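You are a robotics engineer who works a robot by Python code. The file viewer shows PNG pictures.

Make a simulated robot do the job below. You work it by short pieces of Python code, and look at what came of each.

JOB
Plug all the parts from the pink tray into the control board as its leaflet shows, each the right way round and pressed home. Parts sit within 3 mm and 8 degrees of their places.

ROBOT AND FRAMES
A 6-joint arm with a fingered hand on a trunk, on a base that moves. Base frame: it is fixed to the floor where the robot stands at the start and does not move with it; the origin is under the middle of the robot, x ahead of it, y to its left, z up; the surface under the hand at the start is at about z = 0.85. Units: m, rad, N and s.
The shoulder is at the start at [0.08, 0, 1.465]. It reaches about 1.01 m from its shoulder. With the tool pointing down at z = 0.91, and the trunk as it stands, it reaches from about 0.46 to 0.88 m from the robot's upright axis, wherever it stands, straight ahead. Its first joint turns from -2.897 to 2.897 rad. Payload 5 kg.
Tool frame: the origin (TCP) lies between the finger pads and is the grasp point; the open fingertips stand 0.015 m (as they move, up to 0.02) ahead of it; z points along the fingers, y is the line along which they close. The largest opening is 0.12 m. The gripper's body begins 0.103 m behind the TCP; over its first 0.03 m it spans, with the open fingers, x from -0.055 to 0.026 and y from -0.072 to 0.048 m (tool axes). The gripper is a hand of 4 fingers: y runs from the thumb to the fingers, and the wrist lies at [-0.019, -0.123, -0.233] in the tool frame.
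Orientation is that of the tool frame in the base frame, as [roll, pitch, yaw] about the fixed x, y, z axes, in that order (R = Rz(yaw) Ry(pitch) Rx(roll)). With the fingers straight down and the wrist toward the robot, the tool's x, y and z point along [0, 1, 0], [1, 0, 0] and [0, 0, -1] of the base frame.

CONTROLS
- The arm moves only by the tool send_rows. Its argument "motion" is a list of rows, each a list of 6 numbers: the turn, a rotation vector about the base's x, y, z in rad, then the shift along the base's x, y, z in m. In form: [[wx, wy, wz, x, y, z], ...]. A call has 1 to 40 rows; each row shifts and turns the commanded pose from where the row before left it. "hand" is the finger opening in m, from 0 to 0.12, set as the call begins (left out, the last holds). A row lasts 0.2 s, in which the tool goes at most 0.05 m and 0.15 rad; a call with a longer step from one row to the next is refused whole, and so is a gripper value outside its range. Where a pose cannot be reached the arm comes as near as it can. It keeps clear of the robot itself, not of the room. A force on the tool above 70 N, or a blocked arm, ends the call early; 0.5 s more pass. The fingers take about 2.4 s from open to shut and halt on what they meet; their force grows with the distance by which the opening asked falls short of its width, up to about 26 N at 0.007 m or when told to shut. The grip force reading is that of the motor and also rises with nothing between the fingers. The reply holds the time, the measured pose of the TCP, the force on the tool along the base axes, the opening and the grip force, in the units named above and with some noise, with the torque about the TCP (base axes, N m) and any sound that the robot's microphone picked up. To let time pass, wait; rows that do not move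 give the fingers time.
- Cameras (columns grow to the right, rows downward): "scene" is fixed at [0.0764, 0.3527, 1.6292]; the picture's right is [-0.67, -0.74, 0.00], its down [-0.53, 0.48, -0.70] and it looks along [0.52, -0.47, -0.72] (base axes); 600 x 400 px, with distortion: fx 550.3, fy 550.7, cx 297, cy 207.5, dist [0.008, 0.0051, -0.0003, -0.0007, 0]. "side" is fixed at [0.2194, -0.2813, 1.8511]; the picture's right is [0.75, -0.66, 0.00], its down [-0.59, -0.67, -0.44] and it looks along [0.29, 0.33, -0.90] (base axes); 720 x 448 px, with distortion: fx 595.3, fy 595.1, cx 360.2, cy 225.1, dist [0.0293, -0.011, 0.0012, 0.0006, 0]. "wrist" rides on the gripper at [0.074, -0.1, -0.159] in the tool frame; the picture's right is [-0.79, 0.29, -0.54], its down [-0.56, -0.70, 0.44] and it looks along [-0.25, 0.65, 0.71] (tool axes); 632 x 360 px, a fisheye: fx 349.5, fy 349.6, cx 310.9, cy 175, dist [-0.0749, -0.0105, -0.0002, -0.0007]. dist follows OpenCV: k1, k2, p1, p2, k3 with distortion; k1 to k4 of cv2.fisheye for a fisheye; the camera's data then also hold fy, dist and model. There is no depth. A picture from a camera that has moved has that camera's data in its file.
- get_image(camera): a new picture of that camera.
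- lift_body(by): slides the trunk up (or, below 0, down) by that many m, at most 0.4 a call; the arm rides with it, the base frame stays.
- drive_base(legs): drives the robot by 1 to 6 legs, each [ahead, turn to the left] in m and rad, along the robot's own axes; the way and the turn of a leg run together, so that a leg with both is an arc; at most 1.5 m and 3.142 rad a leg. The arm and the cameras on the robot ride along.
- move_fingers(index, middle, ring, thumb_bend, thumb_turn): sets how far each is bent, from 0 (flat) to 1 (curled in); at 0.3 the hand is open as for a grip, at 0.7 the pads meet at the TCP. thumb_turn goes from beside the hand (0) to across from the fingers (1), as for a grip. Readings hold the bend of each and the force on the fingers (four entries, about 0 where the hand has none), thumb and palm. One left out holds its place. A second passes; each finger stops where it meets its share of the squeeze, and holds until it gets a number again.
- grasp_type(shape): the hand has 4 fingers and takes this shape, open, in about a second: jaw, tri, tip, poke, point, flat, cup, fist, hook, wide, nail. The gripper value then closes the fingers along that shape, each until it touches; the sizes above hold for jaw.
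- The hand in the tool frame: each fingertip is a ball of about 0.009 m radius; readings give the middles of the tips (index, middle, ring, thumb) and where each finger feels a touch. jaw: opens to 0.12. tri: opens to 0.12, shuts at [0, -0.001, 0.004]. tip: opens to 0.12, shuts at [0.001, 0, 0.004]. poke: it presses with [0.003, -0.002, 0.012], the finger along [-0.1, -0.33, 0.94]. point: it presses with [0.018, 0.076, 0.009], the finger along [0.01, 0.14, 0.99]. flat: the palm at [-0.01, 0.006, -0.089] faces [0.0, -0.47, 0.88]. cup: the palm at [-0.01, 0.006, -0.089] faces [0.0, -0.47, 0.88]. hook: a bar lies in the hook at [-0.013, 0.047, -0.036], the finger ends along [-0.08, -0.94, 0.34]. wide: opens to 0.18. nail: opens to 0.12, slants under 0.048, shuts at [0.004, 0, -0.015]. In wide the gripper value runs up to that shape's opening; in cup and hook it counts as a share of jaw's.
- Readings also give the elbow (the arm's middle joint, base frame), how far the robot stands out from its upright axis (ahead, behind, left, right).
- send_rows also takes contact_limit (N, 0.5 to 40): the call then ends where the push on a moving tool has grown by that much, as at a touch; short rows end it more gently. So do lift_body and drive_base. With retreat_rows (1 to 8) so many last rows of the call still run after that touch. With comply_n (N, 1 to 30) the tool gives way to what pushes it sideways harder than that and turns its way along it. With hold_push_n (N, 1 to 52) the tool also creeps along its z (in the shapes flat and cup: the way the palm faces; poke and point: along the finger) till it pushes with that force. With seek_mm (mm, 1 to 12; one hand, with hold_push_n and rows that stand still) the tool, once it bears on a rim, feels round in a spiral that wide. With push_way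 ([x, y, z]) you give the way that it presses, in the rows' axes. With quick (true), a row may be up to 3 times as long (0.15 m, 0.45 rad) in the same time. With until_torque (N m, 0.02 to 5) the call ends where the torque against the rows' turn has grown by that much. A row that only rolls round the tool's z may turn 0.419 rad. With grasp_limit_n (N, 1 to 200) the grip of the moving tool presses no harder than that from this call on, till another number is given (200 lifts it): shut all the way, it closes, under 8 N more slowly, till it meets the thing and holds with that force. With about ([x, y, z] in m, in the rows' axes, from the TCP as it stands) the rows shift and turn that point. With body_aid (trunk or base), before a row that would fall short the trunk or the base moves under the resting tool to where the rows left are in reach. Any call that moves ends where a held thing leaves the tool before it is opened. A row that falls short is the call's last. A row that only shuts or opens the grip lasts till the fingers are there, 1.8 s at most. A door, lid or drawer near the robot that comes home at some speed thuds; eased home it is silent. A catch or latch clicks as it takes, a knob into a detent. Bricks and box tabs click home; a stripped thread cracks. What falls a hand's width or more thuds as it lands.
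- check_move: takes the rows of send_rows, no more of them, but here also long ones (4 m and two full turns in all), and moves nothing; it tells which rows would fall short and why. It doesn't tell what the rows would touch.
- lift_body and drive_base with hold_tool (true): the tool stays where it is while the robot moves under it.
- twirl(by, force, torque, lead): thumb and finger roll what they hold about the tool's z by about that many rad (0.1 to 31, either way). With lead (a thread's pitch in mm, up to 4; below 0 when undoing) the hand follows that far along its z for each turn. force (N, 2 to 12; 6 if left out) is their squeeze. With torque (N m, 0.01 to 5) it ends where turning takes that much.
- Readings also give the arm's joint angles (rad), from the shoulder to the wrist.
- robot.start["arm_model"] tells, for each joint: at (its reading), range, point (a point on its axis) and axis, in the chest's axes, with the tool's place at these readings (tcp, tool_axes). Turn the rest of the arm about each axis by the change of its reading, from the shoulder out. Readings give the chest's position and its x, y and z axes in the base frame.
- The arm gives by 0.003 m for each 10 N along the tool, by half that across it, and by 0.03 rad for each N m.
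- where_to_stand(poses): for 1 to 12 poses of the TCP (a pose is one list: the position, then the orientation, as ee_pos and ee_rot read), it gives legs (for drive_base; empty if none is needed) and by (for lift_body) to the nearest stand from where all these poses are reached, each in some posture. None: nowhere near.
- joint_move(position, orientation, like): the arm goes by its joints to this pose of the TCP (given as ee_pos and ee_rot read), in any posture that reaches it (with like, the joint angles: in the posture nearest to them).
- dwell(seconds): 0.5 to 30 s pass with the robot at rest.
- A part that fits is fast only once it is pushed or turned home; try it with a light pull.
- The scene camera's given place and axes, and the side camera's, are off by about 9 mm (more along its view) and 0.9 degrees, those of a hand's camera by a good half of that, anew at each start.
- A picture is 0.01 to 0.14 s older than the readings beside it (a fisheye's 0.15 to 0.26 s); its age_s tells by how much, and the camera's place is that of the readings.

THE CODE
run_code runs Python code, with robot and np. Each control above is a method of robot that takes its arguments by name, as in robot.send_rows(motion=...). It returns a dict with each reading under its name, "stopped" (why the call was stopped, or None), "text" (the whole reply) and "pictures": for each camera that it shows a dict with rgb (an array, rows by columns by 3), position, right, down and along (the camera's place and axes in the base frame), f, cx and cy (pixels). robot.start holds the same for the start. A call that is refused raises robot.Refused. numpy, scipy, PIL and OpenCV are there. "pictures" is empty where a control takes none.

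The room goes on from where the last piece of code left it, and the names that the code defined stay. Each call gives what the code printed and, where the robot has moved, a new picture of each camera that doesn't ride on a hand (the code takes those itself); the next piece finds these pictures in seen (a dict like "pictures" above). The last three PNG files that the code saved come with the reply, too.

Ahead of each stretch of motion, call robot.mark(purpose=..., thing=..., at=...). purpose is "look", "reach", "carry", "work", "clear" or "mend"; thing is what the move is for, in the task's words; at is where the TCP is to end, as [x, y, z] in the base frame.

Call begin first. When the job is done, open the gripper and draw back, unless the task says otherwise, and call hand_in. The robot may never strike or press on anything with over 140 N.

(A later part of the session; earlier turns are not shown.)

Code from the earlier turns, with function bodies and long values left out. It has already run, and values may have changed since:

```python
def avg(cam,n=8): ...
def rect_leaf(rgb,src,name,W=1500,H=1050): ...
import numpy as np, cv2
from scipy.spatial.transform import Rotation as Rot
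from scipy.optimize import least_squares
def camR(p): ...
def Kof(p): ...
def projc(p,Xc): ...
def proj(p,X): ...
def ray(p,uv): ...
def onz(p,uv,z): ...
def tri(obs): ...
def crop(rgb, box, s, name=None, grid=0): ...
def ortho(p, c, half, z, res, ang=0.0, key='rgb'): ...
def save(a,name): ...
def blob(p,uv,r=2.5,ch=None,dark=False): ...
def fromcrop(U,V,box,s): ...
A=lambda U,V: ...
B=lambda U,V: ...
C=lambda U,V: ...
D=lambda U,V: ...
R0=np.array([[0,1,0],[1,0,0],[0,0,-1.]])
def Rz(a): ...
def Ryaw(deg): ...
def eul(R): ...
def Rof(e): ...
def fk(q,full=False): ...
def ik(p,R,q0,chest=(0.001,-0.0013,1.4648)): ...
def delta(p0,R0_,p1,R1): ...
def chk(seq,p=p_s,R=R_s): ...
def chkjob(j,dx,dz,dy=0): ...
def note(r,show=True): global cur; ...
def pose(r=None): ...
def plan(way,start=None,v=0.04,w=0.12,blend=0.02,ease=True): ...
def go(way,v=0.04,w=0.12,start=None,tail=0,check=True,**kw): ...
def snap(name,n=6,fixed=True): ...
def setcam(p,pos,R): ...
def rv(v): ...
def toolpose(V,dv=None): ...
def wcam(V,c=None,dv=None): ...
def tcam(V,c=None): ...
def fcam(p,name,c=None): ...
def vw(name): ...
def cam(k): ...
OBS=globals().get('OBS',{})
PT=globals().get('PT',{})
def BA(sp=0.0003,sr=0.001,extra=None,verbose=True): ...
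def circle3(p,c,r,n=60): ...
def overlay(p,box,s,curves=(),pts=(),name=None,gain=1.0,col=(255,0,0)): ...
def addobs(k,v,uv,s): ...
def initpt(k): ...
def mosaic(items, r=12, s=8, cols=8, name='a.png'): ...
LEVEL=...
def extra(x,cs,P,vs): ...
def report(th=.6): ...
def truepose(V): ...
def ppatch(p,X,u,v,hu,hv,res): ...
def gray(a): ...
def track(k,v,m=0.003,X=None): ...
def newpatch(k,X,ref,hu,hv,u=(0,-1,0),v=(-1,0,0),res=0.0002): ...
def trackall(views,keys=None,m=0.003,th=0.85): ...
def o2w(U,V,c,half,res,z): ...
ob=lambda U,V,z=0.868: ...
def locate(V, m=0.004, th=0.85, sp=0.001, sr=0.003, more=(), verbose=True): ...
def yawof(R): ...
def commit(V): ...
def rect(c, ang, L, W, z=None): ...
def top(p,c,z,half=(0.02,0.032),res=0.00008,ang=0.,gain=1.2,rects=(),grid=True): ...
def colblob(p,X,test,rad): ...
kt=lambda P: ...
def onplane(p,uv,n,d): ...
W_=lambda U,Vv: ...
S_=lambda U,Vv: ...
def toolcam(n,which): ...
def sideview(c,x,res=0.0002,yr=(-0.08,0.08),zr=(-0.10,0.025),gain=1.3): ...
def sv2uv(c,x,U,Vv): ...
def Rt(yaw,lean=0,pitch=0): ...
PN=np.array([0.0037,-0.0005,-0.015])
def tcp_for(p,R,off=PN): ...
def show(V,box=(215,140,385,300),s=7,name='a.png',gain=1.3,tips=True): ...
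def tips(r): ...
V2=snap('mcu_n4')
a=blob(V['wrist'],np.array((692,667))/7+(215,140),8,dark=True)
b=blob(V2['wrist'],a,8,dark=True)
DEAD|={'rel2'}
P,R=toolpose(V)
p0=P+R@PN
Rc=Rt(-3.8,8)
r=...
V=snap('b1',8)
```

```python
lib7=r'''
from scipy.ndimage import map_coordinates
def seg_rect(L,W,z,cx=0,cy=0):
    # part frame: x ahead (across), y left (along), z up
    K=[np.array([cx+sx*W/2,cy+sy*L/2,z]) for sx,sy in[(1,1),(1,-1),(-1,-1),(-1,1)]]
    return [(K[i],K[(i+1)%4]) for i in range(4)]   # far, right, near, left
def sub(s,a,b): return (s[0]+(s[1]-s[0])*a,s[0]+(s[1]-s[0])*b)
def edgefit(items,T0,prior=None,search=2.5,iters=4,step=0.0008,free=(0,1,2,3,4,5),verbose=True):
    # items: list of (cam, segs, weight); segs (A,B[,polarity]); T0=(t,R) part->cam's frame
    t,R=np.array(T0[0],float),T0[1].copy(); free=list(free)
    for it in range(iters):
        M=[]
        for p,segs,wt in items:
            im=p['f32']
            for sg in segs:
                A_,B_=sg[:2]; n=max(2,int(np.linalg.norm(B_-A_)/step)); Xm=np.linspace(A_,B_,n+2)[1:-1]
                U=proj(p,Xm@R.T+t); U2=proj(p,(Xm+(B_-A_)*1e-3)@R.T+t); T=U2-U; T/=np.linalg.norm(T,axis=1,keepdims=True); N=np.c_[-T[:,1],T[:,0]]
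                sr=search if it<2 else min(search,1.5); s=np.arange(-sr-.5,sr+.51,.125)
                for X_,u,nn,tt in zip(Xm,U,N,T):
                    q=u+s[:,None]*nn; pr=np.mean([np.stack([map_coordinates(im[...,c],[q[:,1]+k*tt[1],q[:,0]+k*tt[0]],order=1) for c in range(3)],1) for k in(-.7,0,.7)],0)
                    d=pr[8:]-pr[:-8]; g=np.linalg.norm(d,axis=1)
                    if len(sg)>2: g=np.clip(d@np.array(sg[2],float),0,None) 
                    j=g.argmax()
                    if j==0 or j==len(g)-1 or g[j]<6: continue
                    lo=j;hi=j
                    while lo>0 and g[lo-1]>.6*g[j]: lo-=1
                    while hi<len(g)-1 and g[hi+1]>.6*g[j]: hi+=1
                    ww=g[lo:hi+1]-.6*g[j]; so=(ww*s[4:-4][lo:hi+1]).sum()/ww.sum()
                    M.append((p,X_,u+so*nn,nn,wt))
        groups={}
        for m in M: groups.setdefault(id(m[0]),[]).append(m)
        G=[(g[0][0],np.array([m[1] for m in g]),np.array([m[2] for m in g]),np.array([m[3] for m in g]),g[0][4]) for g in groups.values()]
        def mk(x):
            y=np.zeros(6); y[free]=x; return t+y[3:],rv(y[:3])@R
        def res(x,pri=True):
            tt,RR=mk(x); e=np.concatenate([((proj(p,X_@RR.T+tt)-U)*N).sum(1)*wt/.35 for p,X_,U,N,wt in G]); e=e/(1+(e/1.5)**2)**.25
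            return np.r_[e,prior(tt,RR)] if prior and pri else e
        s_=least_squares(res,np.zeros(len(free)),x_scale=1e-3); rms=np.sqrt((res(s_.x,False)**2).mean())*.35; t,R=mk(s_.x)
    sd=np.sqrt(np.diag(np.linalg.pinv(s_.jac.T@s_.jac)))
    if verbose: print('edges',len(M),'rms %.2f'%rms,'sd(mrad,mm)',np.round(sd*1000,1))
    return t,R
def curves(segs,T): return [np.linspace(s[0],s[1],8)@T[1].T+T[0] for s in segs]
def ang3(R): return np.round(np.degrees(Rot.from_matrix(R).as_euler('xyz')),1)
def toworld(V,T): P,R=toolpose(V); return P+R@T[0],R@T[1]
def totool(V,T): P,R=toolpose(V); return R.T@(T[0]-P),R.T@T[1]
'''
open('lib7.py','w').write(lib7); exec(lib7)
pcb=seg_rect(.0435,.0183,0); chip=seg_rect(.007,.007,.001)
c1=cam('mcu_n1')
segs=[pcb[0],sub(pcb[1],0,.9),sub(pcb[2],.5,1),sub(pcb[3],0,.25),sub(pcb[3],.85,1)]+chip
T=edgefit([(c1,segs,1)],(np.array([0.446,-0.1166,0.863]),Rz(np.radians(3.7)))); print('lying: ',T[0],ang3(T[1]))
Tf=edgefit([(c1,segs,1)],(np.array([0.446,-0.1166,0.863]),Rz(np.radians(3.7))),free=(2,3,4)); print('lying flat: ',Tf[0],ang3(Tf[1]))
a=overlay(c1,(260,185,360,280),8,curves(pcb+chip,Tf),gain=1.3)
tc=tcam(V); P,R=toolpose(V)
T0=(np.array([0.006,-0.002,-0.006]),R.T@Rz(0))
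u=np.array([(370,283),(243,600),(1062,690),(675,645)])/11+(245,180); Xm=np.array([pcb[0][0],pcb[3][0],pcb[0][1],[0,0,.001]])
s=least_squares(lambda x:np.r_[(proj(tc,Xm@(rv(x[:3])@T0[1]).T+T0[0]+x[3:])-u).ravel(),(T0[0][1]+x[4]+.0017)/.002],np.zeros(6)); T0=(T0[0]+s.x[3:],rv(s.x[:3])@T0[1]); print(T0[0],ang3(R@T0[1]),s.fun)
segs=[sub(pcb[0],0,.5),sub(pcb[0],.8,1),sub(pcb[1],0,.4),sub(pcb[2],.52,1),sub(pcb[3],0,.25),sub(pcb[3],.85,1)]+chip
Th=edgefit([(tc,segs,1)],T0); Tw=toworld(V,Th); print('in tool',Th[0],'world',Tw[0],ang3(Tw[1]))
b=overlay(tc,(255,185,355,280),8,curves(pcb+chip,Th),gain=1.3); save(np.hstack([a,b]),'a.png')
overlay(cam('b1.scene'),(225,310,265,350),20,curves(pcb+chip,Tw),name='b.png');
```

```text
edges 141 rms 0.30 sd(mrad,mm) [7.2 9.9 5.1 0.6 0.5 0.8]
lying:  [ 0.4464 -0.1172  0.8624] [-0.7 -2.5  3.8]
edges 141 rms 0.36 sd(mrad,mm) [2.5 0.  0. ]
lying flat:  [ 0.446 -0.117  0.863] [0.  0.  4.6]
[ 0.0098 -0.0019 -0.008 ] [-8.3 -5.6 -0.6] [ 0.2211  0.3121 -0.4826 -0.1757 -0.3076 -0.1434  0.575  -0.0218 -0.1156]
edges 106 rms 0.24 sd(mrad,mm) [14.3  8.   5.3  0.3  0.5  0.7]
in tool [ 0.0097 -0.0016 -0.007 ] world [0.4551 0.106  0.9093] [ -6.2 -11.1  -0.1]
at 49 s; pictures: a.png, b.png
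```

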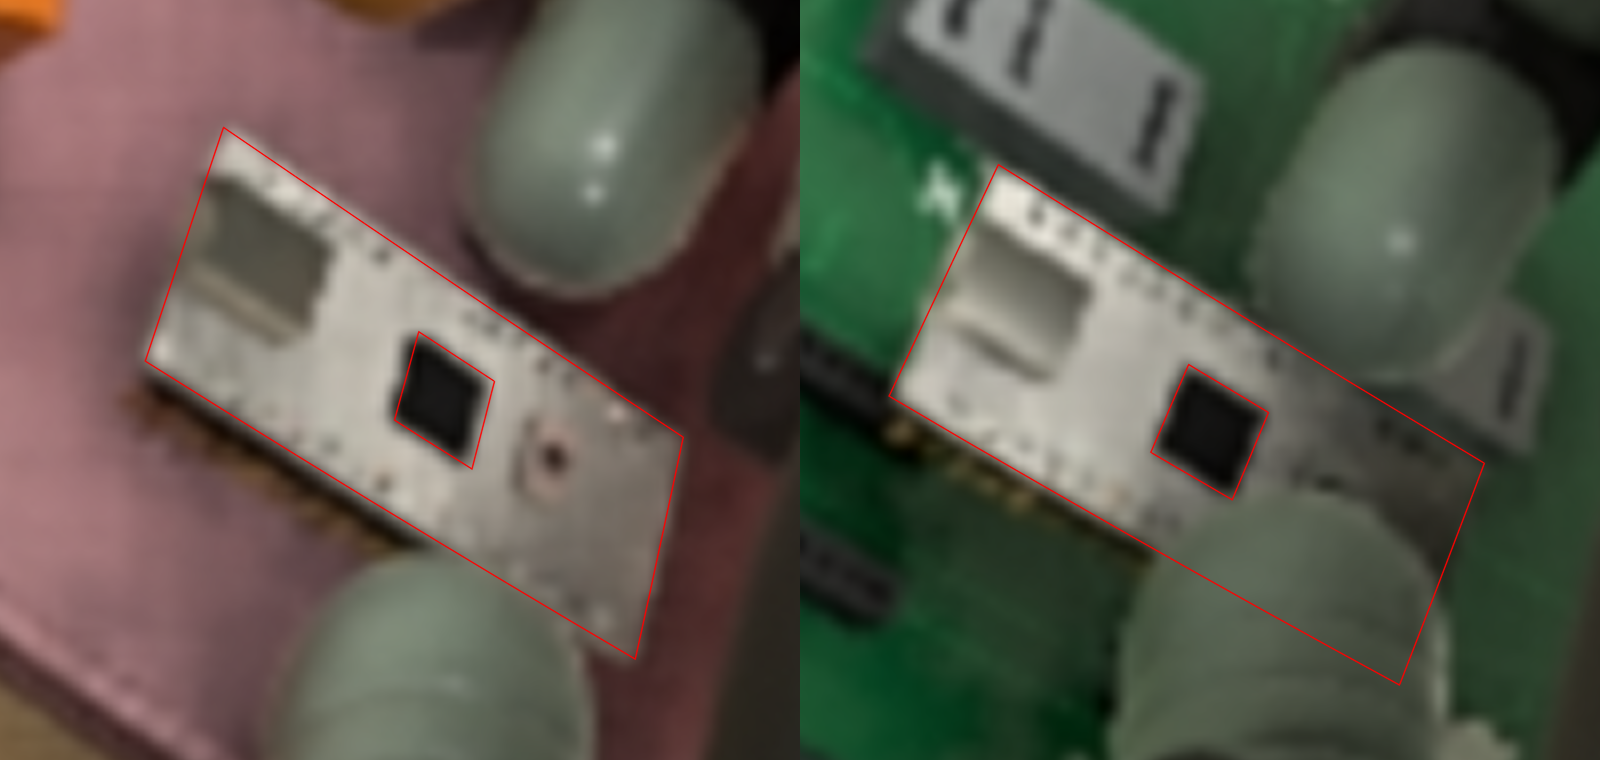

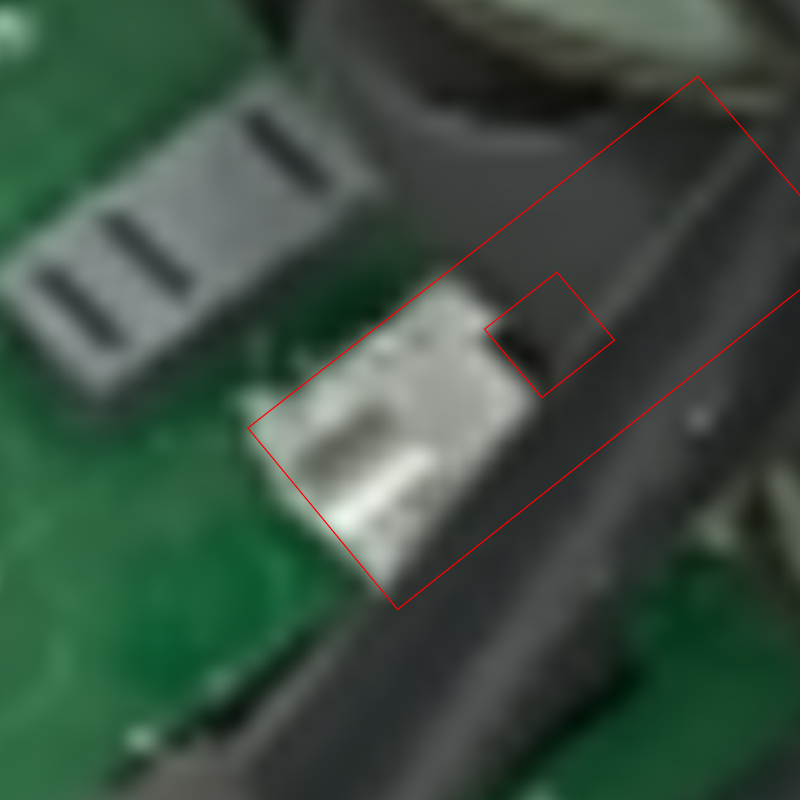

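```python
zb=PT['K1'][2]
ob=lambda U,Vv,z=zb:o2w(U,Vv,(0.497,0.15),(0.07,0.085),0.00013,z)
for k,(U,Vv,hu,hv) in {'XRED':(297,640,.011,.0035),'USB':(155,863,.005,.003),'CTRL':(363,970,.015,.003),'dotX':(409,533,.0025,.003),'via1':(163,621,.003,.003),'via2':(431,699,.003,.003),'via3':(735,604,.003,.003),'via4':(702,289,.003,.003)}.items():
    newpatch(k,ob(U,Vv),'b1',hu,hv); LEVEL[5][0].append(k)
for k,(U,Vv) in {'SCRAP':(0,0)}.items(): pass
new=['XRED','USB','CTRL','dotX','via1','via2','via3','via4']
trackall(['scene','side','in1','in2b','nail29'],keys=new,m=.002,th=.8)
for k in ['POWER','FAN','PURPLE','ROMt','MOTORS','K1top']:
    uv,c=track(k,'b1',.002); print(k,c,np.round(uv-proj(cam('b1'),PT[k]),2) if uv is not None else None)
commit(V)
for k,uv,rr in [('capX',(471,245),4.5),('capY',(578,326),4.5)]: addobs(k,'b1',blob(V['wrist'],np.array(uv)/2.4,rr),.3)
LEVEL[5]=([k for k in LEVEL[5][0] if len(OBS[k])>1],LEVEL[5][1]); extra.pts=[k for g,s in LEVEL for k in g]
BA(sp=.0006,sr=.002,extra=extra); report(.8)
```

```text
scene 8; side 8; in1 3; in2b 2; nail29 3; 
POWER 0.9304439425468445 [-0.1  -0.22]
FAN 0.9145315289497375 [-0.05 -0.12]
PURPLE 0.9388519525527954 [-0.13  0.  ]
ROMt 0.9714314341545105 [0.06 0.08]
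MOTORS 0.9162442088127136 [-0.33  0.07]
K1top 0.8352658152580261 [-0.13  0.02]
scene [-0.3 -1.5  1.6 -5.7  5.9  6.9] sd [2.4 2.7 2.1 2.5 2.3 2.5]
side [-4.8  1.7 -0.9  1.3 -0.6 -1.8] sd [2.9 3.4 1.9 3.4 2.9 2.4]
wrist [ 2.9 10.9 -2.2 -1.2 -0.6 -2.5] sd [1.8 1.4 1.8 0.7 0.7 1. ]
  scene 40 rms 0.17 
  side 39 rms 0.15 
  b1 19 rms 0.09 [ 0.21 -1.02 -0.37 -0.11 -0.49  0.61]
  in1 28 rms 0.27 [-1.96 -2.09  7.98 -0.47 -0.26  0.6 ]
  in2b 26 rms 0.24 [ 0.07  1.52 -1.46 -0.13  0.76 -0.62]
  mcu_pre 15 rms 0.04 [ 0.57  0.1  -1.34  0.99 -0.23  0.27]
  mcu_grip 12 rms 0.07 [ 0.42 -0.22 -0.63 -0.69 -0.6   0.39]
  mcu_pre2 12 rms 0.08 [-0.12 -0.53 -1.05  0.27  0.63  0.14]
  mcu_t3 12 rms 0.07 [ 0.83  0.29 -0.35 -0.09  0.65 -0.08]
  mcu_t5 14 rms 0.06 [ 1.47  1.57 -1.03 -0.04  0.13 -0.37]
  nail29 19 rms 0.06 [-0.43  0.4  -1.52  0.57 -0.97 -0.38]
  start 11 rms 0.30 [ 0.8   0.24  0.53 -0.24  0.35 -0.04]
extra [-0.2  0.7 -0.4  1.  -0.1 -0.9 -0.1 -0.8 -0.1  0.7  0.1 -0.1 -0.1  0.2 -0.  -0.  -0.5 -0.1 -0.1  0.7 -0.1  0.3 -0.2 -0.  -0.1  0.1 -0.1  0.1  0.2 -0.1 -0.1
  0.  -0.1  0.2  0.   0.4 -0.  -0.  -0.  -0.   0.  -0.1 -0.2  0.   0.  -0.3 -0.3 -0.1  0.1 -0.5]
sFL [0.55   0.2171 0.8714] {}
sFR [0.5513 0.0367 0.8715] {}
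sNR [0.4414 0.0358 0.8715] {}
sNL [0.44   0.2161 0.8715] {}
capX [0.5153 0.1967 0.8776] {}
capY [0.5155 0.1586 0.8776] {}
dotROM [0.4555 0.1497 0.8705] {}
romdot [ 0.5434 -0.0957  0.8613] {}
reddot [ 0.5803 -0.0779  0.8639] {}
rel1 [ 0.4378 -0.0666  0.8838] {}
rel2 [ 0.4848 -0.1701  0.8838] {}
mcu [ 0.441  -0.1198  0.8635] {}
tFL [ 0.7189 -0.02    0.8541] {'in2b': [-1.5, -0.0], 'start': [-0.2, -1.0]}
tFR [ 0.7122 -0.2215  0.8544] {'in1': [1.2, 0.1]}
tNR [ 0.415  -0.2132  0.8545] {}
tNL [ 0.42   -0.0099  0.8551] {'in1': [-0.9, 0.0]}
h1 [ 0.5023 -0.254   0.8726] {}
h2 [ 0.5029 -0.3351  0.8728] {}
h3 [ 0.4211 -0.2547  0.8726] {}
h4 [ 0.4216 -0.3361  0.8727] {}
SPEED [0.5213 0.0616 0.8705] {}
MOTORS [0.5275 0.1185 0.8705] {}
K1 [0.4856 0.1114 0.8705] {}
K2 [0.4859 0.0662 0.8705] {}
PURPLE [0.4846 0.1585 0.8705] {}
ROMt [0.4416 0.1261 0.8705] {}
FUSEt [0.4421 0.0662 0.8705] {}
dotY [0.4985 0.1441 0.8706] {}
FAN [0.5277 0.1615 0.8705] {}
POWER [0.5275 0.1966 0.8705] {}
K1top [0.499  0.1114 0.8784] {}
K2top [0.4994 0.0663 0.8784] {}
XRED [0.4842 0.1968 0.8705] {}
USB [0.4551 0.2153 0.8705] {}
CTRL [0.4413 0.1882 0.8705] {}
dotX [0.4981 0.1822 0.8705] {}
via1 [0.4866 0.2143 0.8705] {}
via2 [0.4765 0.1794 0.8705] {}
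via3 [0.489  0.1398 0.8705] {}
via4 [0.5302 0.1442 0.8705] {}
at 49 s; pictures: none, as the robot has not moved
```

```python
def boardframe():
    c=np.mean([PT[k] for k in['sFL','sFR','sNL','sNR']],0); d=PT['sFL']+PT['sNL']-PT['sFR']-PT['sNR']; e=PT['sFL']+PT['sFR']-PT['sNL']-PT['sNR']
    a=(np.arctan2(-d[0],d[1])*.18+np.arctan2(e[1],e[0])*.11)/.29; c[2]=PT['K1'][2]; return c,a
BC,BAng=boardframe(); RB=Rz(BAng); print(BC,np.degrees(BAng))
b2w=lambda x,y,z=0:BC+RB@np.array([x,y,z]); w2b=lambda X:RB.T@(np.array(X)-BC)
for k in ['dotROM','USB','CTRL','ROMt','FUSEt','K1top','K2top','K1','K2','dotX','dotY','capX','capY','XRED','PURPLE','POWER','FAN','MOTORS','SPEED']: print(k,np.round(w2b(PT[k])*1000,1),end='; ')
print()
ims=[top(cam(n),b2w(-0.04,0.062),BC[2]+h,half=(0.016,0.028),ang=np.degrees(BAng),rects=[(.040,.0035,.00762,0),(.040,.0035,-.00762,0)],gain=g) for n,h,g in [('b1',.0085,2.2),('b1',0,2.2),('scene',.0085,2),('side',.0085,2)]]
save(np.vstack([np.hstack(ims[:2]),np.hstack(ims[2:])]),'a.png')
t_=seg_rect(.0432,.0178,0); b_=seg_rect(.0432,.0178,-.0016); ct=seg_rect(.007,.007,.001); cb_=seg_rect(.007,.007,0)
pcb=[t_[0],t_[1],b_[2],b_[3]]; chip=[ct[0],ct[1],cb_[2],cb_[3]]
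c1=cam('mcu_n1'); locate(vw('mcu_n1')); c1=cam('mcu_n1')
segs=[pcb[0],sub(pcb[1],0,.9),sub(pcb[2],.5,1),sub(pcb[3],0,.2),sub(pcb[3],.85,1)]+chip
T=edgefit([(c1,segs,1)],(np.array([0.446,-0.1166,0.8625]),Rz(np.radians(3.7)))); print('lying: ',T[0],ang3(T[1]))
pins=[(np.array([sx*.00762,y,-.0041]),np.array([sx*.00762,y,-.0101])) for sx in(-1,) for y in np.arange(-7,8)*.00254]
a=overlay(c1,(260,185,360,280),8,curves(pcb+chip+pins[::2],T),gain=1.3)
segsH=[sub(pcb[0],0,.5),sub(pcb[0],.8,1),sub(pcb[1],0,.4),sub(pcb[2],.52,1),sub(pcb[3],0,.2),sub(pcb[3],.85,1)]+chip
tc=tcam(V); Th=edgefit([(tc,segsH,1)],Th); Tw=toworld(V,Th); print('in tool',Th[0],'world',Tw[0],ang3(Tw[1]))
b=overlay(tc,(255,185,355,280),8,curves(pcb+chip+pins[::2],Th),gain=1.3); save(np.hstack([a,b]),'b.png')
```

```text
[0.4957 0.1264 0.8705] 0.44515844890472694
dotROM [-40.   23.6   0. ]; USB [-39.8  89.2   0. ]; CTRL [-53.9  62.2   0. ]; ROMt [-54.1   0.1   0. ]; FUSEt [-54.  -59.8   0. ]; K1top [  3.2 -15.1   7.9]; K2top [  3.2 -60.2   7.9]; K1 [-10.1 -15.    0. ]; K2 [-10.3 -60.2   0. ]; dotX [ 2.9 55.7 -0. ]; dotY [ 2.9 17.7  0.1]; capX [20.2 70.1  7.1]; capY [20.1 32.   7.1]; XRED [-10.9  70.5   0. ]; PURPLE [-10.9  32.2   0. ]; POWER [32.4 69.9  0. ]; FAN [32.3 34.8  0. ]; MOTORS [31.8 -8.2  0. ]; SPEED [ 25.1 -65.1   0. ]; 
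mcu_n1 marks 4 / 4 rms 0.07 pos [ 0.448  -0.1281  0.8487] yaw -0.22 | vis-ee [-0.9 -0.  -1. ] [0.1 1.6 2.8] | vis-cam [-0.5  0.1 -1.6 -0.5  0.5  0.7]
edges 140 rms 0.32 sd(mrad,mm) [6.9 9.7 4.9 0.5 0.4 0.7]
lying:  [ 0.448  -0.1185  0.8607] [-1.  -1.5  3.6]
edges 106 rms 0.32 sd(mrad,mm) [18.5  8.6  5.7  0.3  0.4  0.7]
in tool [ 0.009  -0.0007 -0.0058] world [0.4562 0.1056 0.9079] [ -6.  -12.3  -0.1]
at 49 s; pictures: a.png, b.png
```

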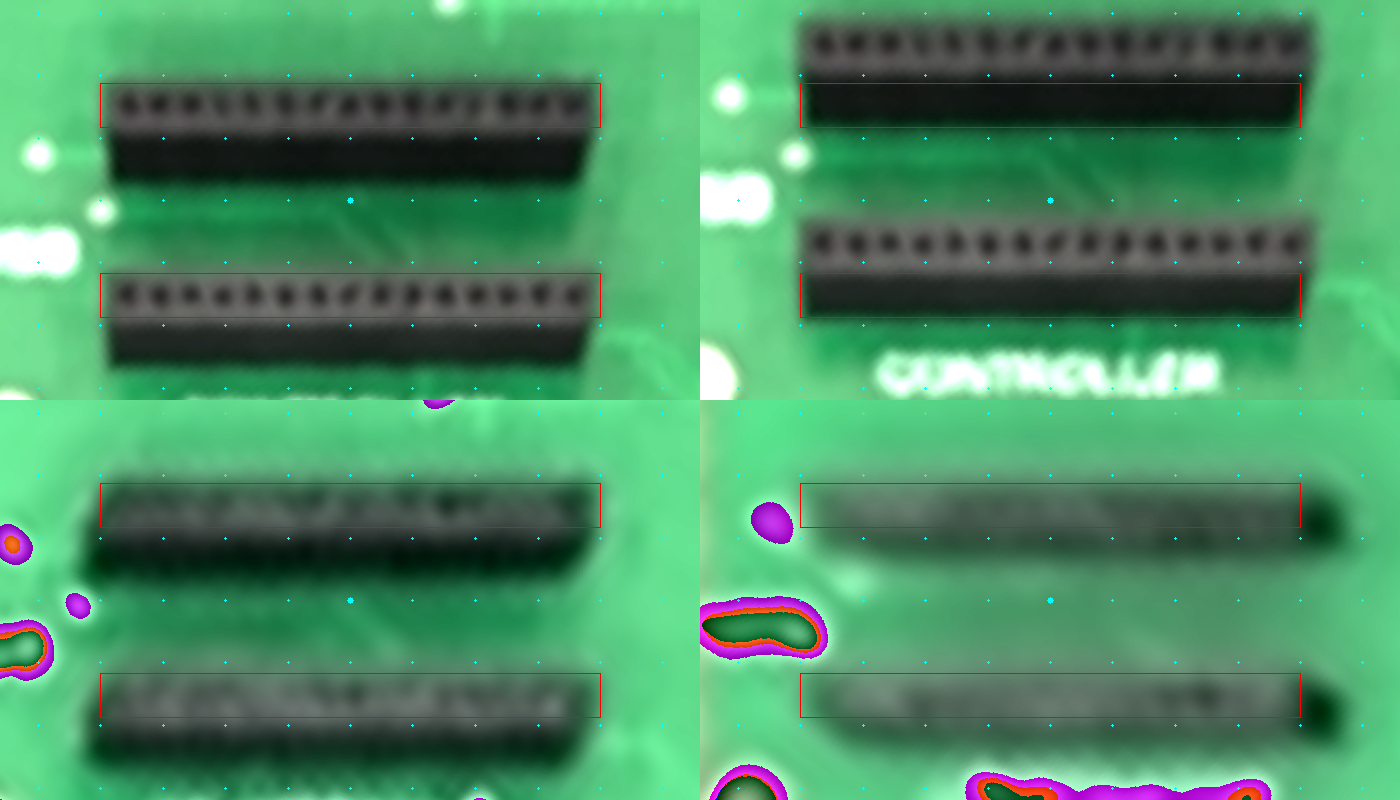

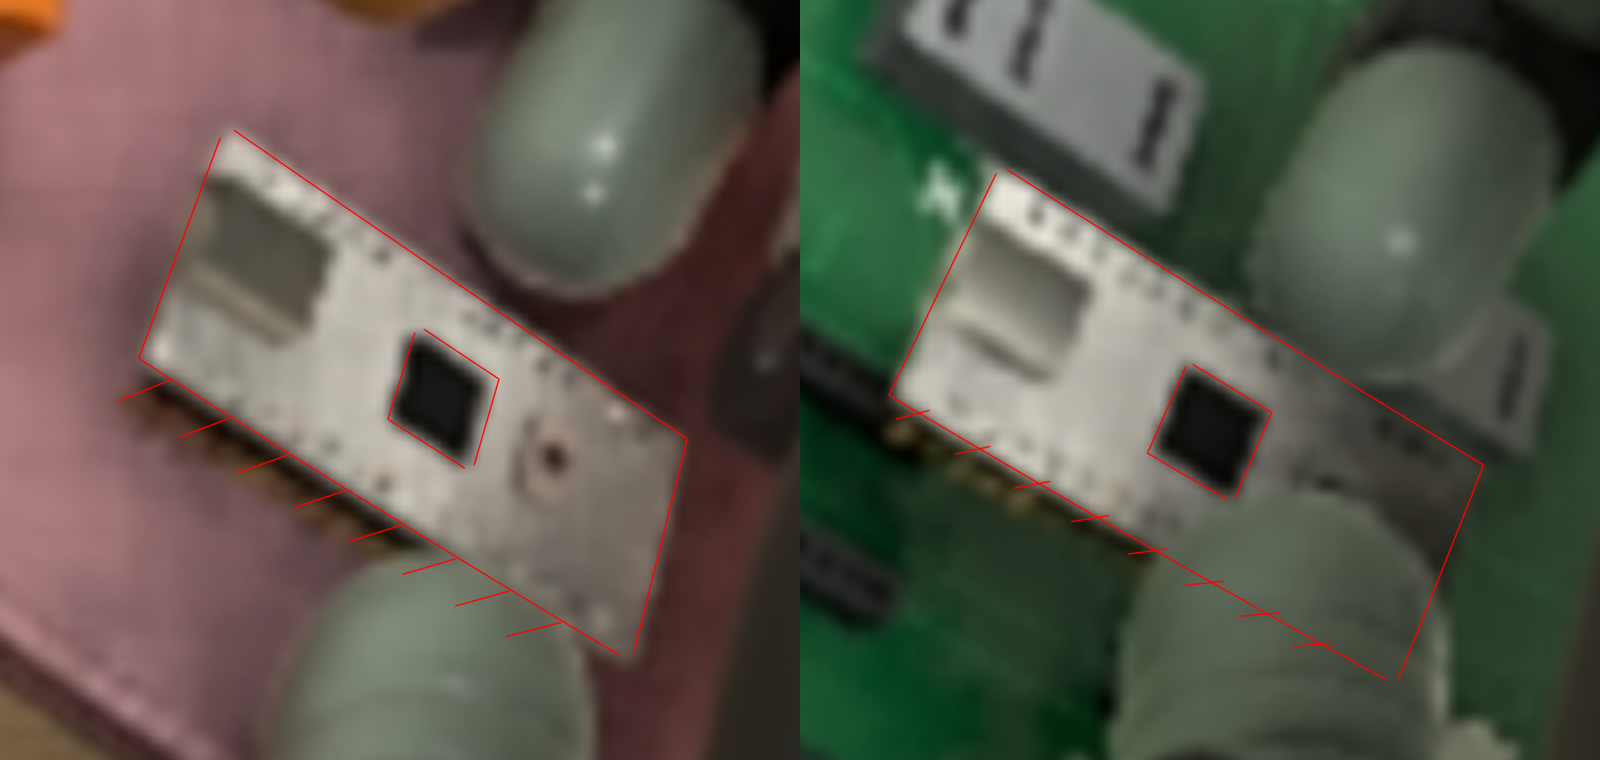

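```python
def calib_edges(p,segs,T,search=2.5):
    # shift every edge sideways (in its own plane) until it sits on the picture's edge for the known pose T
    out=[]
    for sg in segs:
        A_,B_=sg[:2]; d=(B_-A_)/np.linalg.norm(B_-A_); n=np.cross(d,[0,0,1.]); n/=np.linalg.norm(n)
        Rl=np.c_[n,d,np.cross(n,d)]
        # work in a frame in which x is the edge's normal
        Rw=T[1]@Rl; pc=setcam(p,Rw.T@(p['position']-T[0]),camR(p)@Rw)
        t,_=edgefit([(pc,[(Rl.T@A_,Rl.T@B_)+tuple(sg[2:])],1)],(np.zeros(3),np.eye(3)),free=(3,),search=search,verbose=False)
        out.append(n*t[0])
    return out
Tf=(np.array([0.4462,-0.1168,0.8625]),Rz(np.radians(3.7)))
cn=cam('nail29'); locate(vw('nail29')); cn=cam('nail29')
t_=seg_rect(.0432,.018,0); ct=seg_rect(.007,.007,.0005)
base=[t_[0],t_[1],t_[2],t_[3]]+ct
vis=[(0,1),(0,.9),(.5,1),(0,.22),(0,1),(0,1),(0,1),(0,1)]
off=calib_edges(c1,[sub(s,*v) for s,v in zip(base,vis)],Tf); print(np.round(np.array(off)*1000,2))
mod=[(s[0]+o,s[1]+o) for s,o in zip(base,off)]
T=edgefit([(cn,[sub(mod[0],0,.7),sub(mod[2],.3,1),sub(mod[3],0,.22),sub(mod[3],.85,1)]+mod[4:],1)],Tf); print('check nail29',T[0],ang3(T[1]))
segsH=[sub(mod[0],0,.5),sub(mod[0],.8,1),sub(mod[1],0,.4),sub(mod[2],.52,1),sub(mod[3],0,.22),sub(mod[3],.85,1)]+mod[4:]
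Th=edgefit([(tc,segsH,1)],Th); Tw=toworld(V,Th); print('in tool',Th[0],'world',Tw[0],ang3(Tw[1]))
Vn=vw('mcu_n4'); T4=edgefit([(tcam(Vn),segsH,1)],totool(vw('mcu_n1'),Tf)); print('n4',T4[0],ang3(toworld(Vn,T4)[1]))
hdr=[(np.array([-.00889,.019,-.0041]),np.array([-.00889,-.019,-.0041]))]
a=overlay(c1,(265,215,315,265),15,curves(mod+pins[::7]+hdr,Tf),gain=1.6)
b=overlay(tc,(258,215,308,265),15,curves(mod+pins[::7]+hdr,Th),gain=1.6); save(np.hstack([a,b]),'b.png')
```

```text
nail29 marks 19 / 19 rms 0.06 pos [ 0.4476 -0.1197  0.9028] yaw 1.48 | vis-ee [-0.9 -0.8 -1.3] [ 0.2 -1.2  1.5] | vis-cam [-0.5  1.7 -1.5  0.6 -1.  -0.3]
[[ 0.48 -0.   -0.  ]
 [-0.   -0.81  0.  ]
 [-0.44 -0.   -0.  ]
 [ 0.   -0.34  0.  ]
 [ 0.25 -0.   -0.  ]
 [-0.   -0.19  0.  ]
 [ 0.24  0.    0.  ]
 [ 0.   -0.13  0.  ]]
edges 113 rms 0.15 sd(mrad,mm) [21.4 18.4  9.6  0.7  0.5  1.4]
check nail29 [ 0.4486 -0.1183  0.8578] [-1.2 -1.7  3.6]
edges 107 rms 0.25 sd(mrad,mm) [12.2  8.3  5.7  0.3  0.5  0.9]
in tool [ 0.0109 -0.0035 -0.0097] world [0.4536 0.1082 0.9115] [-4.8 -4.6 -0.7]
edges 110 rms 0.18 sd(mrad,mm) [10.   6.3  5.2  0.3  0.5  0.8]
n4 [ 0.0088 -0.0009 -0.0134] [-1.5 -2.7  4.9]
at 49 s; pictures: b.png
```

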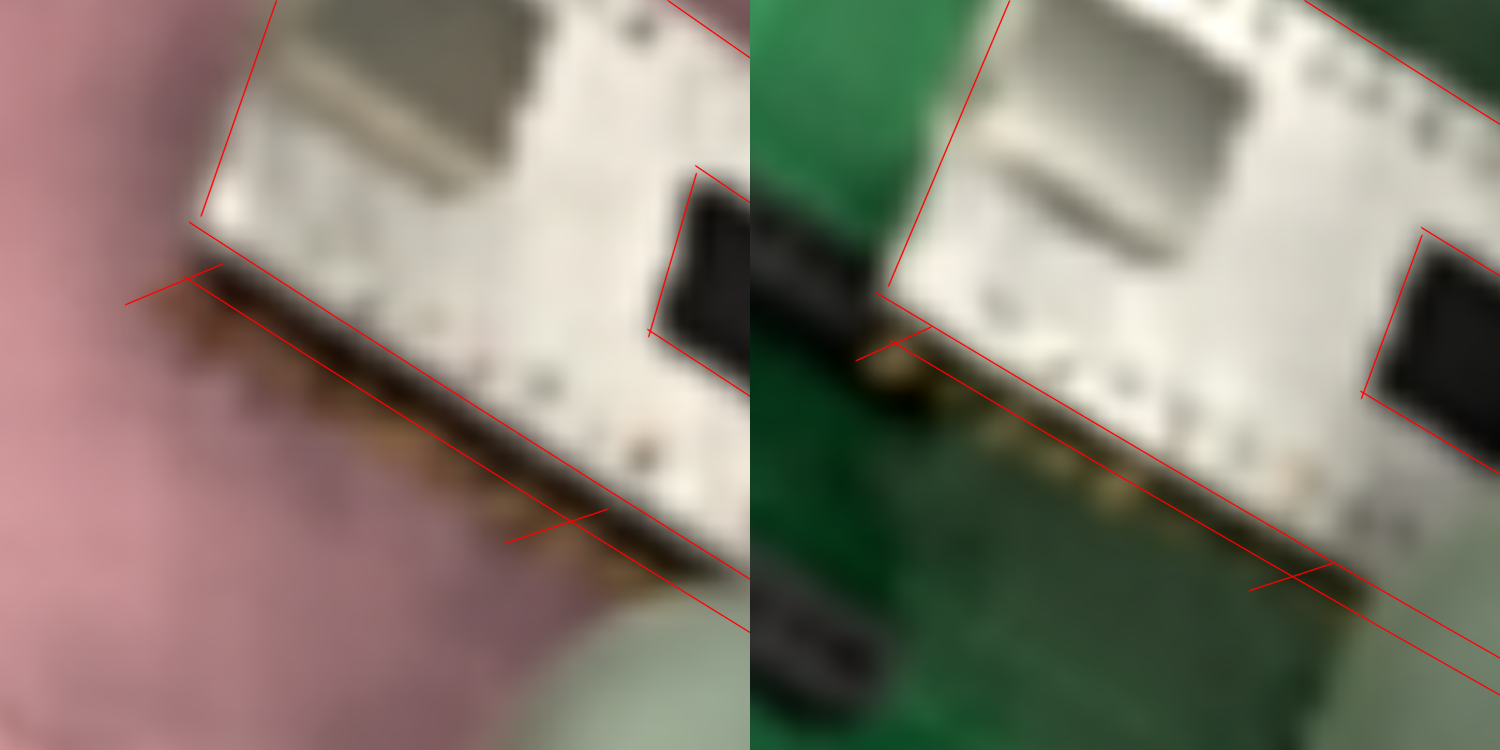

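```python
def pri_mcu(t,R):
    m=t+R@np.array([0,-.0097,-.0008]); return np.array([(m[1]+.0017)/.0004,(m[2]+.006)/.0006])
Th=edgefit([(tc,segsH,1)],Th,prior=pri_mcu); Tw=toworld(V,Th); print('in tool',Th[0],'world',Tw[0],ang3(Tw[1]))
def tool_for(Tpart,Th): R=Tpart[1]@Th[1].T; return Tpart[0]-R@Th[0],R
SOCK={'mcu':b2w(-0.040,0.0618,0.0085)}
Pt,Rt_=tool_for((SOCK['mcu']+[0,0,0.0101+0.005],RB),Th); print(Pt,ang3(Rt_@R0.T))
P,R=toolpose(V); mid=Pt.copy(); mid[2]=P[2]; mid[1]-=0.012
r=go([(mid,Rt_),(Pt,Rt_)],v=0.009,w=0.02,start=(P,R),tail=3); tips(r)
V=snap('b2',10); locate(V); tc=tcam(V)
show(V,box=(245,180,365,280),s=11,gain=1.4); 
```

```text
edges 107 rms 0.25 sd(mrad,mm) [8.2 6.8 4.9 0.2 0.3 0.4]
in tool [ 0.0102 -0.0023 -0.0079] world [0.4548 0.1072 0.9098] [-5.7 -6.  -0.8]
[0.4563 0.1773 0.8865] [-2.6  6.2 -2. ]
t 52.0 stop None pos [0.4586, 0.1757, 0.8877] rot [-3.034, 0.048, 1.536] F [-0.4, -0.5, 1.4] M [0.01, 0.02, -0.03] open 0.0106 grip 2.7 ff [2.4, 0.0, 0.1, 0.0, 2.4, 0.1]
   tips [0.0048, 0.0139, -0.0141] [0.0036, -0.0176, -0.0156] touch [[-0.0003, 0.0064, -0.0067], None, None, [-0.0022, -0.0108, -0.0056]] mean [-0.25, -0.19, -0.36] snd None
b2 marks 6 / 6 rms 0.08 pos [0.4561 0.1768 0.8864] yaw -2.26 | vis-ee [-2.5  1.1 -1.3] [2.  1.6 0.4] | vis-cam [ 3.4  0.9 -4.7 -0.2  1.9 -1. ]
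at 52 s; pictures: scene, side, a.png
```

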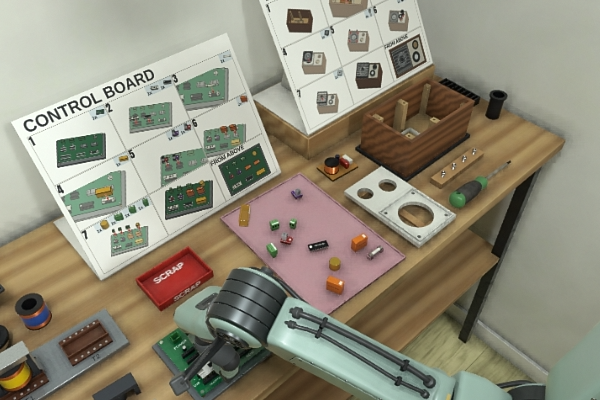

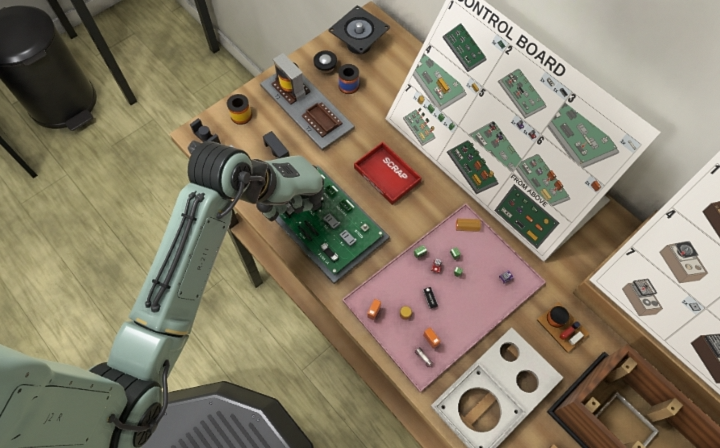

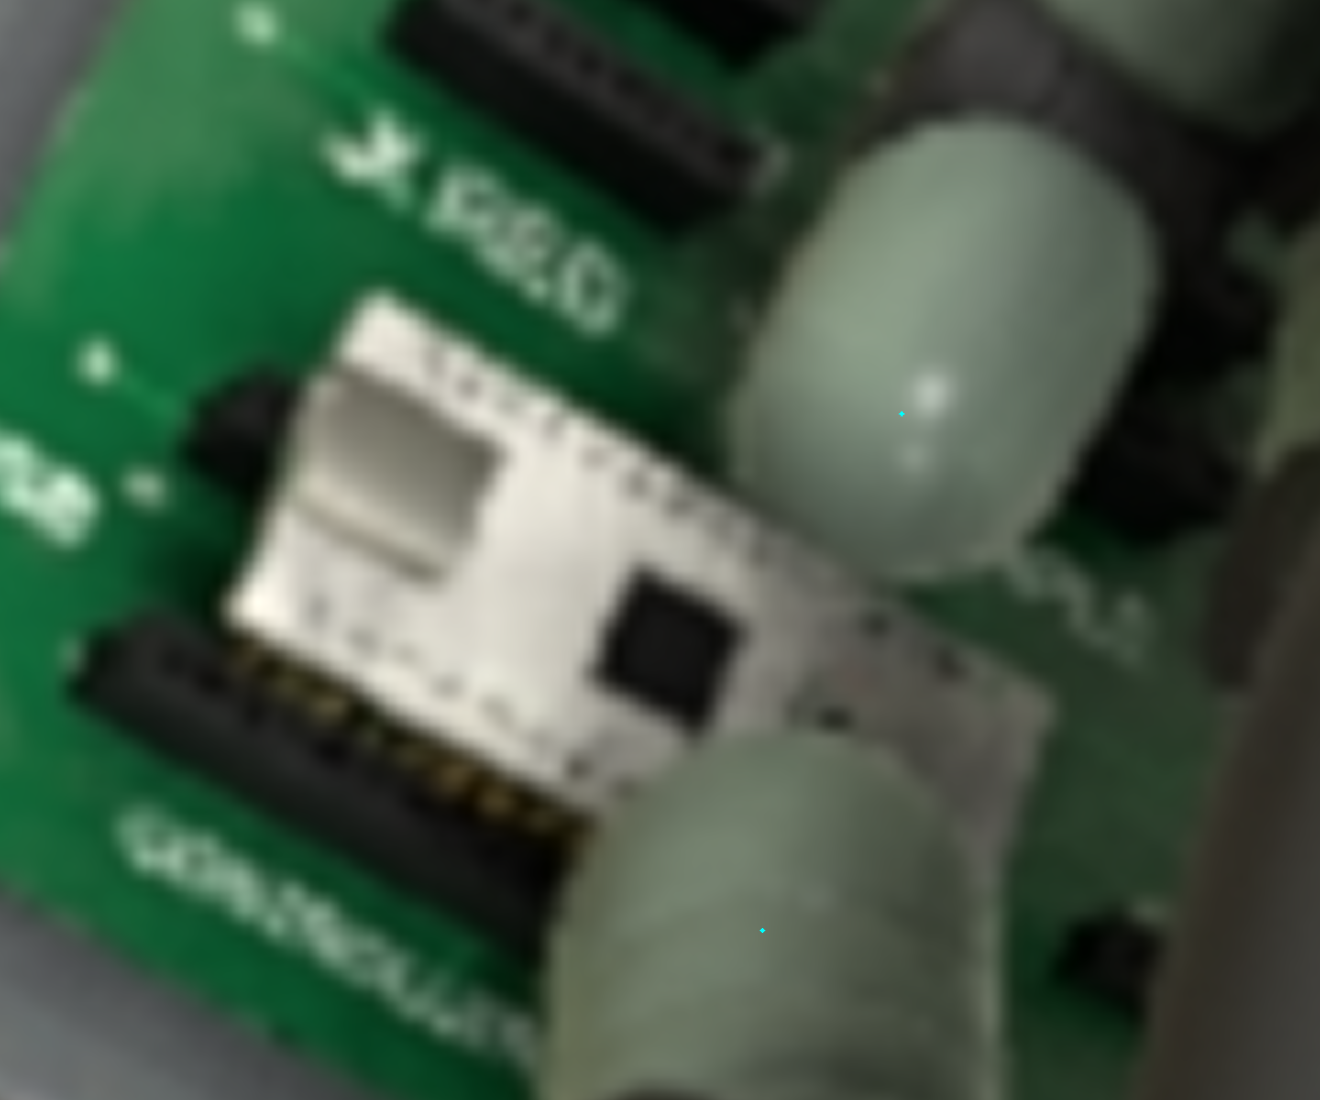

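```python
def pri_mcu(t,R):
    m=t+R@np.array([0,-.0105,-.0008]); return np.array([(m[1]+.002)/.0004,(m[2]+.0061)/.0006])
segsH=[sub(mod[0],0,.5),sub(mod[0],.8,1),sub(mod[1],0,.5),sub(mod[2],.52,1),sub(mod[3],0,.22),sub(mod[3],.85,1)]+mod[4:]
Th=edgefit([(tc,segsH,1)],Th,prior=pri_mcu); Tw=toworld(V,Th); print('in tool',Th[0],'world',Tw[0],ang3(Tw[1]))
print('pin tips centre - socket',(Tw[0]+Tw[1]@[0,0,-.0101]-SOCK['mcu'])*1000)
sk=seg_rect(.040,.004,0,cx=-.00762)+seg_rect(.040,.004,0,cx=.00762)
holes=[b2w(-.04-.00762,.0618+y,.0085) for y in np.arange(-7,8)*.00254]
overlay(wcam(V),(245,195,345,285),13,curves(mod+pins,Tw)+curves(sk,(SOCK['mcu'],RB)),holes,'a.png',gain=1.9);
crop(V['scene']['f32']*1.2,(170,340,250,400),14,'b.png');
```

```text
edges 112 rms 0.14 sd(mrad,mm) [8.8 5.8 4.  0.2 0.3 0.4]
in tool [ 0.0102 -0.0025 -0.0078] world [0.4549 0.1874 0.894 ] [-2.1 -1.3  0.7]
pin tips centre - socket [-0.0993 -0.8584  4.8681]
at 52 s; pictures: a.png, b.png
```

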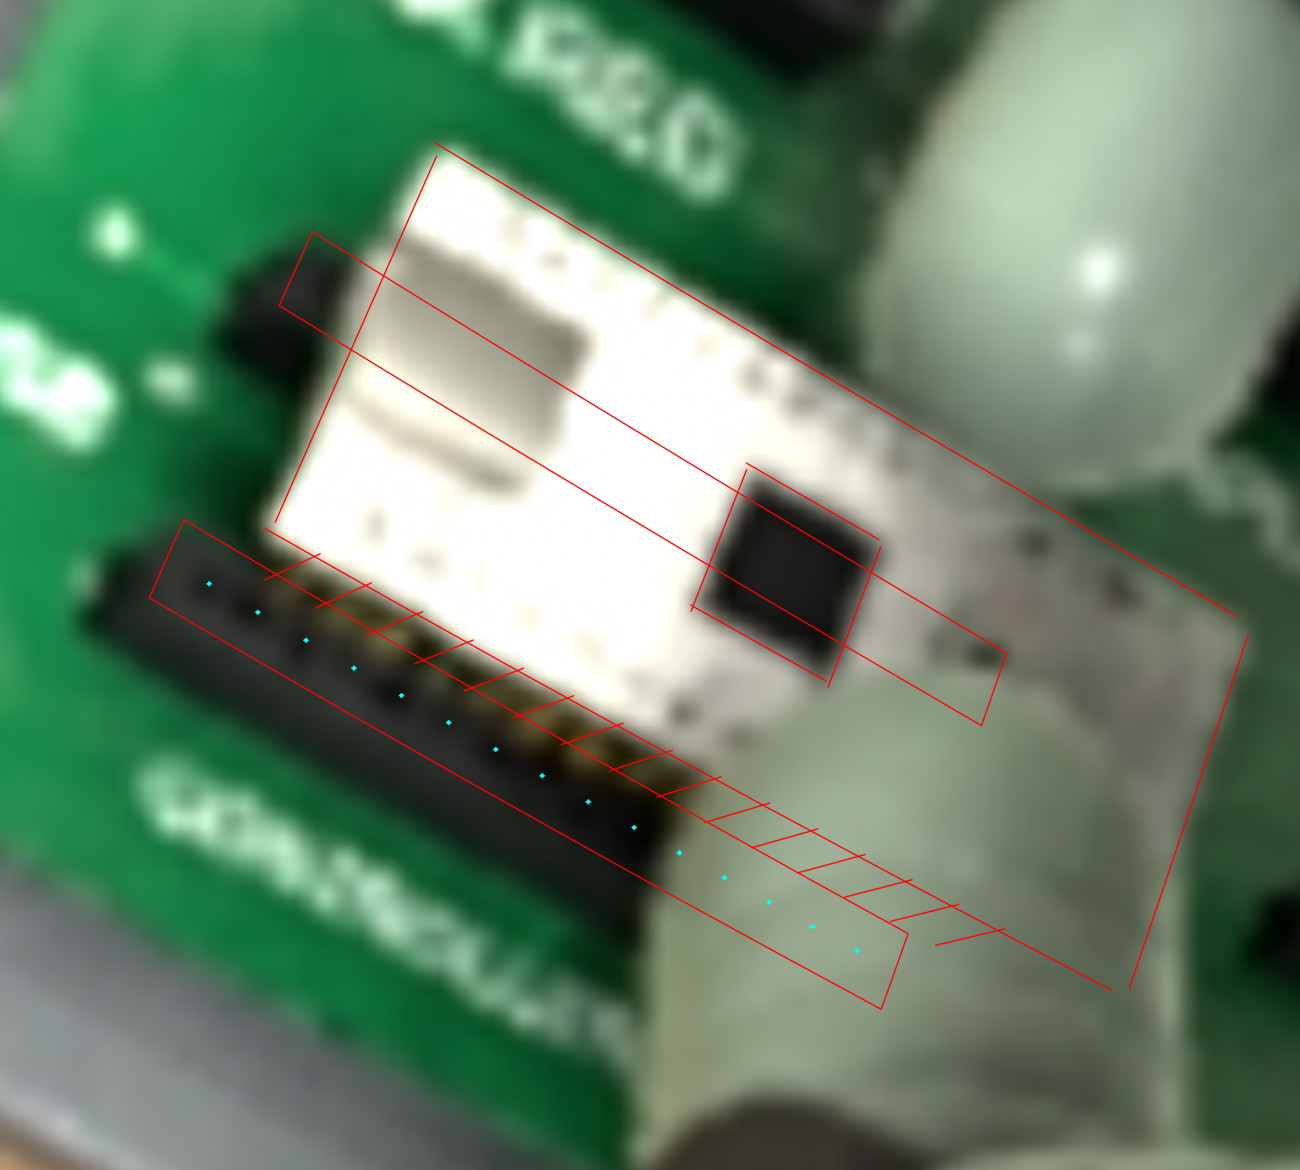

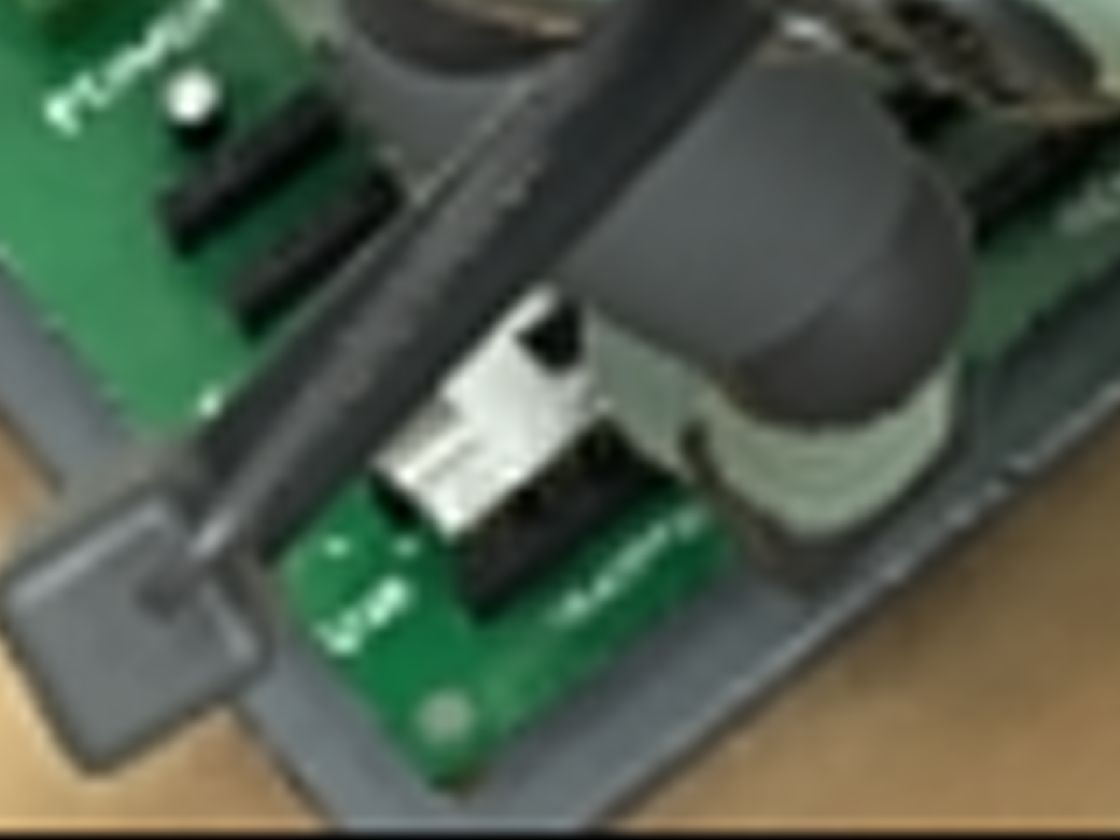

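```python
robot.mark(purpose='work',thing='controller module into its socket',at=[0.456,0.178,0.874])
Rp=rv(Rot.from_matrix(RB@Tw[1].T).as_rotvec()*0.8)@Tw[1]
Pt,Rn=tool_for((SOCK['mcu']+Rp@[0,0,0.0101]+[0,0,0.002],Rp),Th)
rows=plan([(Pt,Rn)],toolpose(V),v=0.002,w=0.012)+[[0,0,0,0,0,-0.001]]*7+[[0]*6]*2
r=note(robot.send_rows(motion=rows,contact_limit=1.8)); tips(r); print(r['text'].split('\n')[-1])
V=snap('b3',10); locate(V); tc=tcam(V)
Th2=edgefit([(tc,segsH,1)],Th,prior=pri_mcu); Tw=toworld(V,Th2); print('in tool',Th2[0],'world',Tw[0],ang3(Tw[1]))
print('pin tips centre - socket',(Tw[0]+Tw[1]@[0,0,-.0101]-SOCK['mcu'])*1000)
overlay(wcam(V),(245,195,345,285),13,curves(mod,Tw),holes,'a.png',gain=1.7);
```

```text
t 55.0 stop stopped in row 12: the force on the tool changed by as much as was asked; the commanded pose now lies on the row's line, as far along as the tool got pos [0.4588, 0.177, 0.8798] rot [-3.014, 0.027, 1.538] F [1.0, -0.8, 0.7] M [0.01, 0.01, 0.02] open 0.0108 grip 2.6 ff [2.5, 0.1, 0.1, 0.0, 2.8, 0.0]
   tips [0.0054, 0.0125, -0.0149] [0.0036, -0.0176, -0.0156] touch [[0.0002, 0.0068, -0.0075], None, None, [-0.0002, -0.0107, -0.0068]] mean None snd None
stopped in row 12: the force on the tool changed by as much as was asked; the commanded pose now lies on the row's line, as far along as the tool got
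b3 marks 6 / 6 rms 0.11 pos [0.4567 0.178  0.8791] yaw -2.13 | vis-ee [-2.1  1.  -0.7] [ 1.8  1.  -1.1] | vis-cam [ 1.1  2.2 -4.6 -0.6  1.  -0.5]
edges 112 rms 0.20 sd(mrad,mm) [8.2 4.9 4.2 0.2 0.3 0.4]
in tool [ 0.0096 -0.0028 -0.0092] world [0.4555 0.1879 0.8883] [ 6.3 -0.2  0.8]
pin tips centre - socket [ 0.3381  1.1161 -0.6967]
at 55 s; pictures: scene, side, a.png
```

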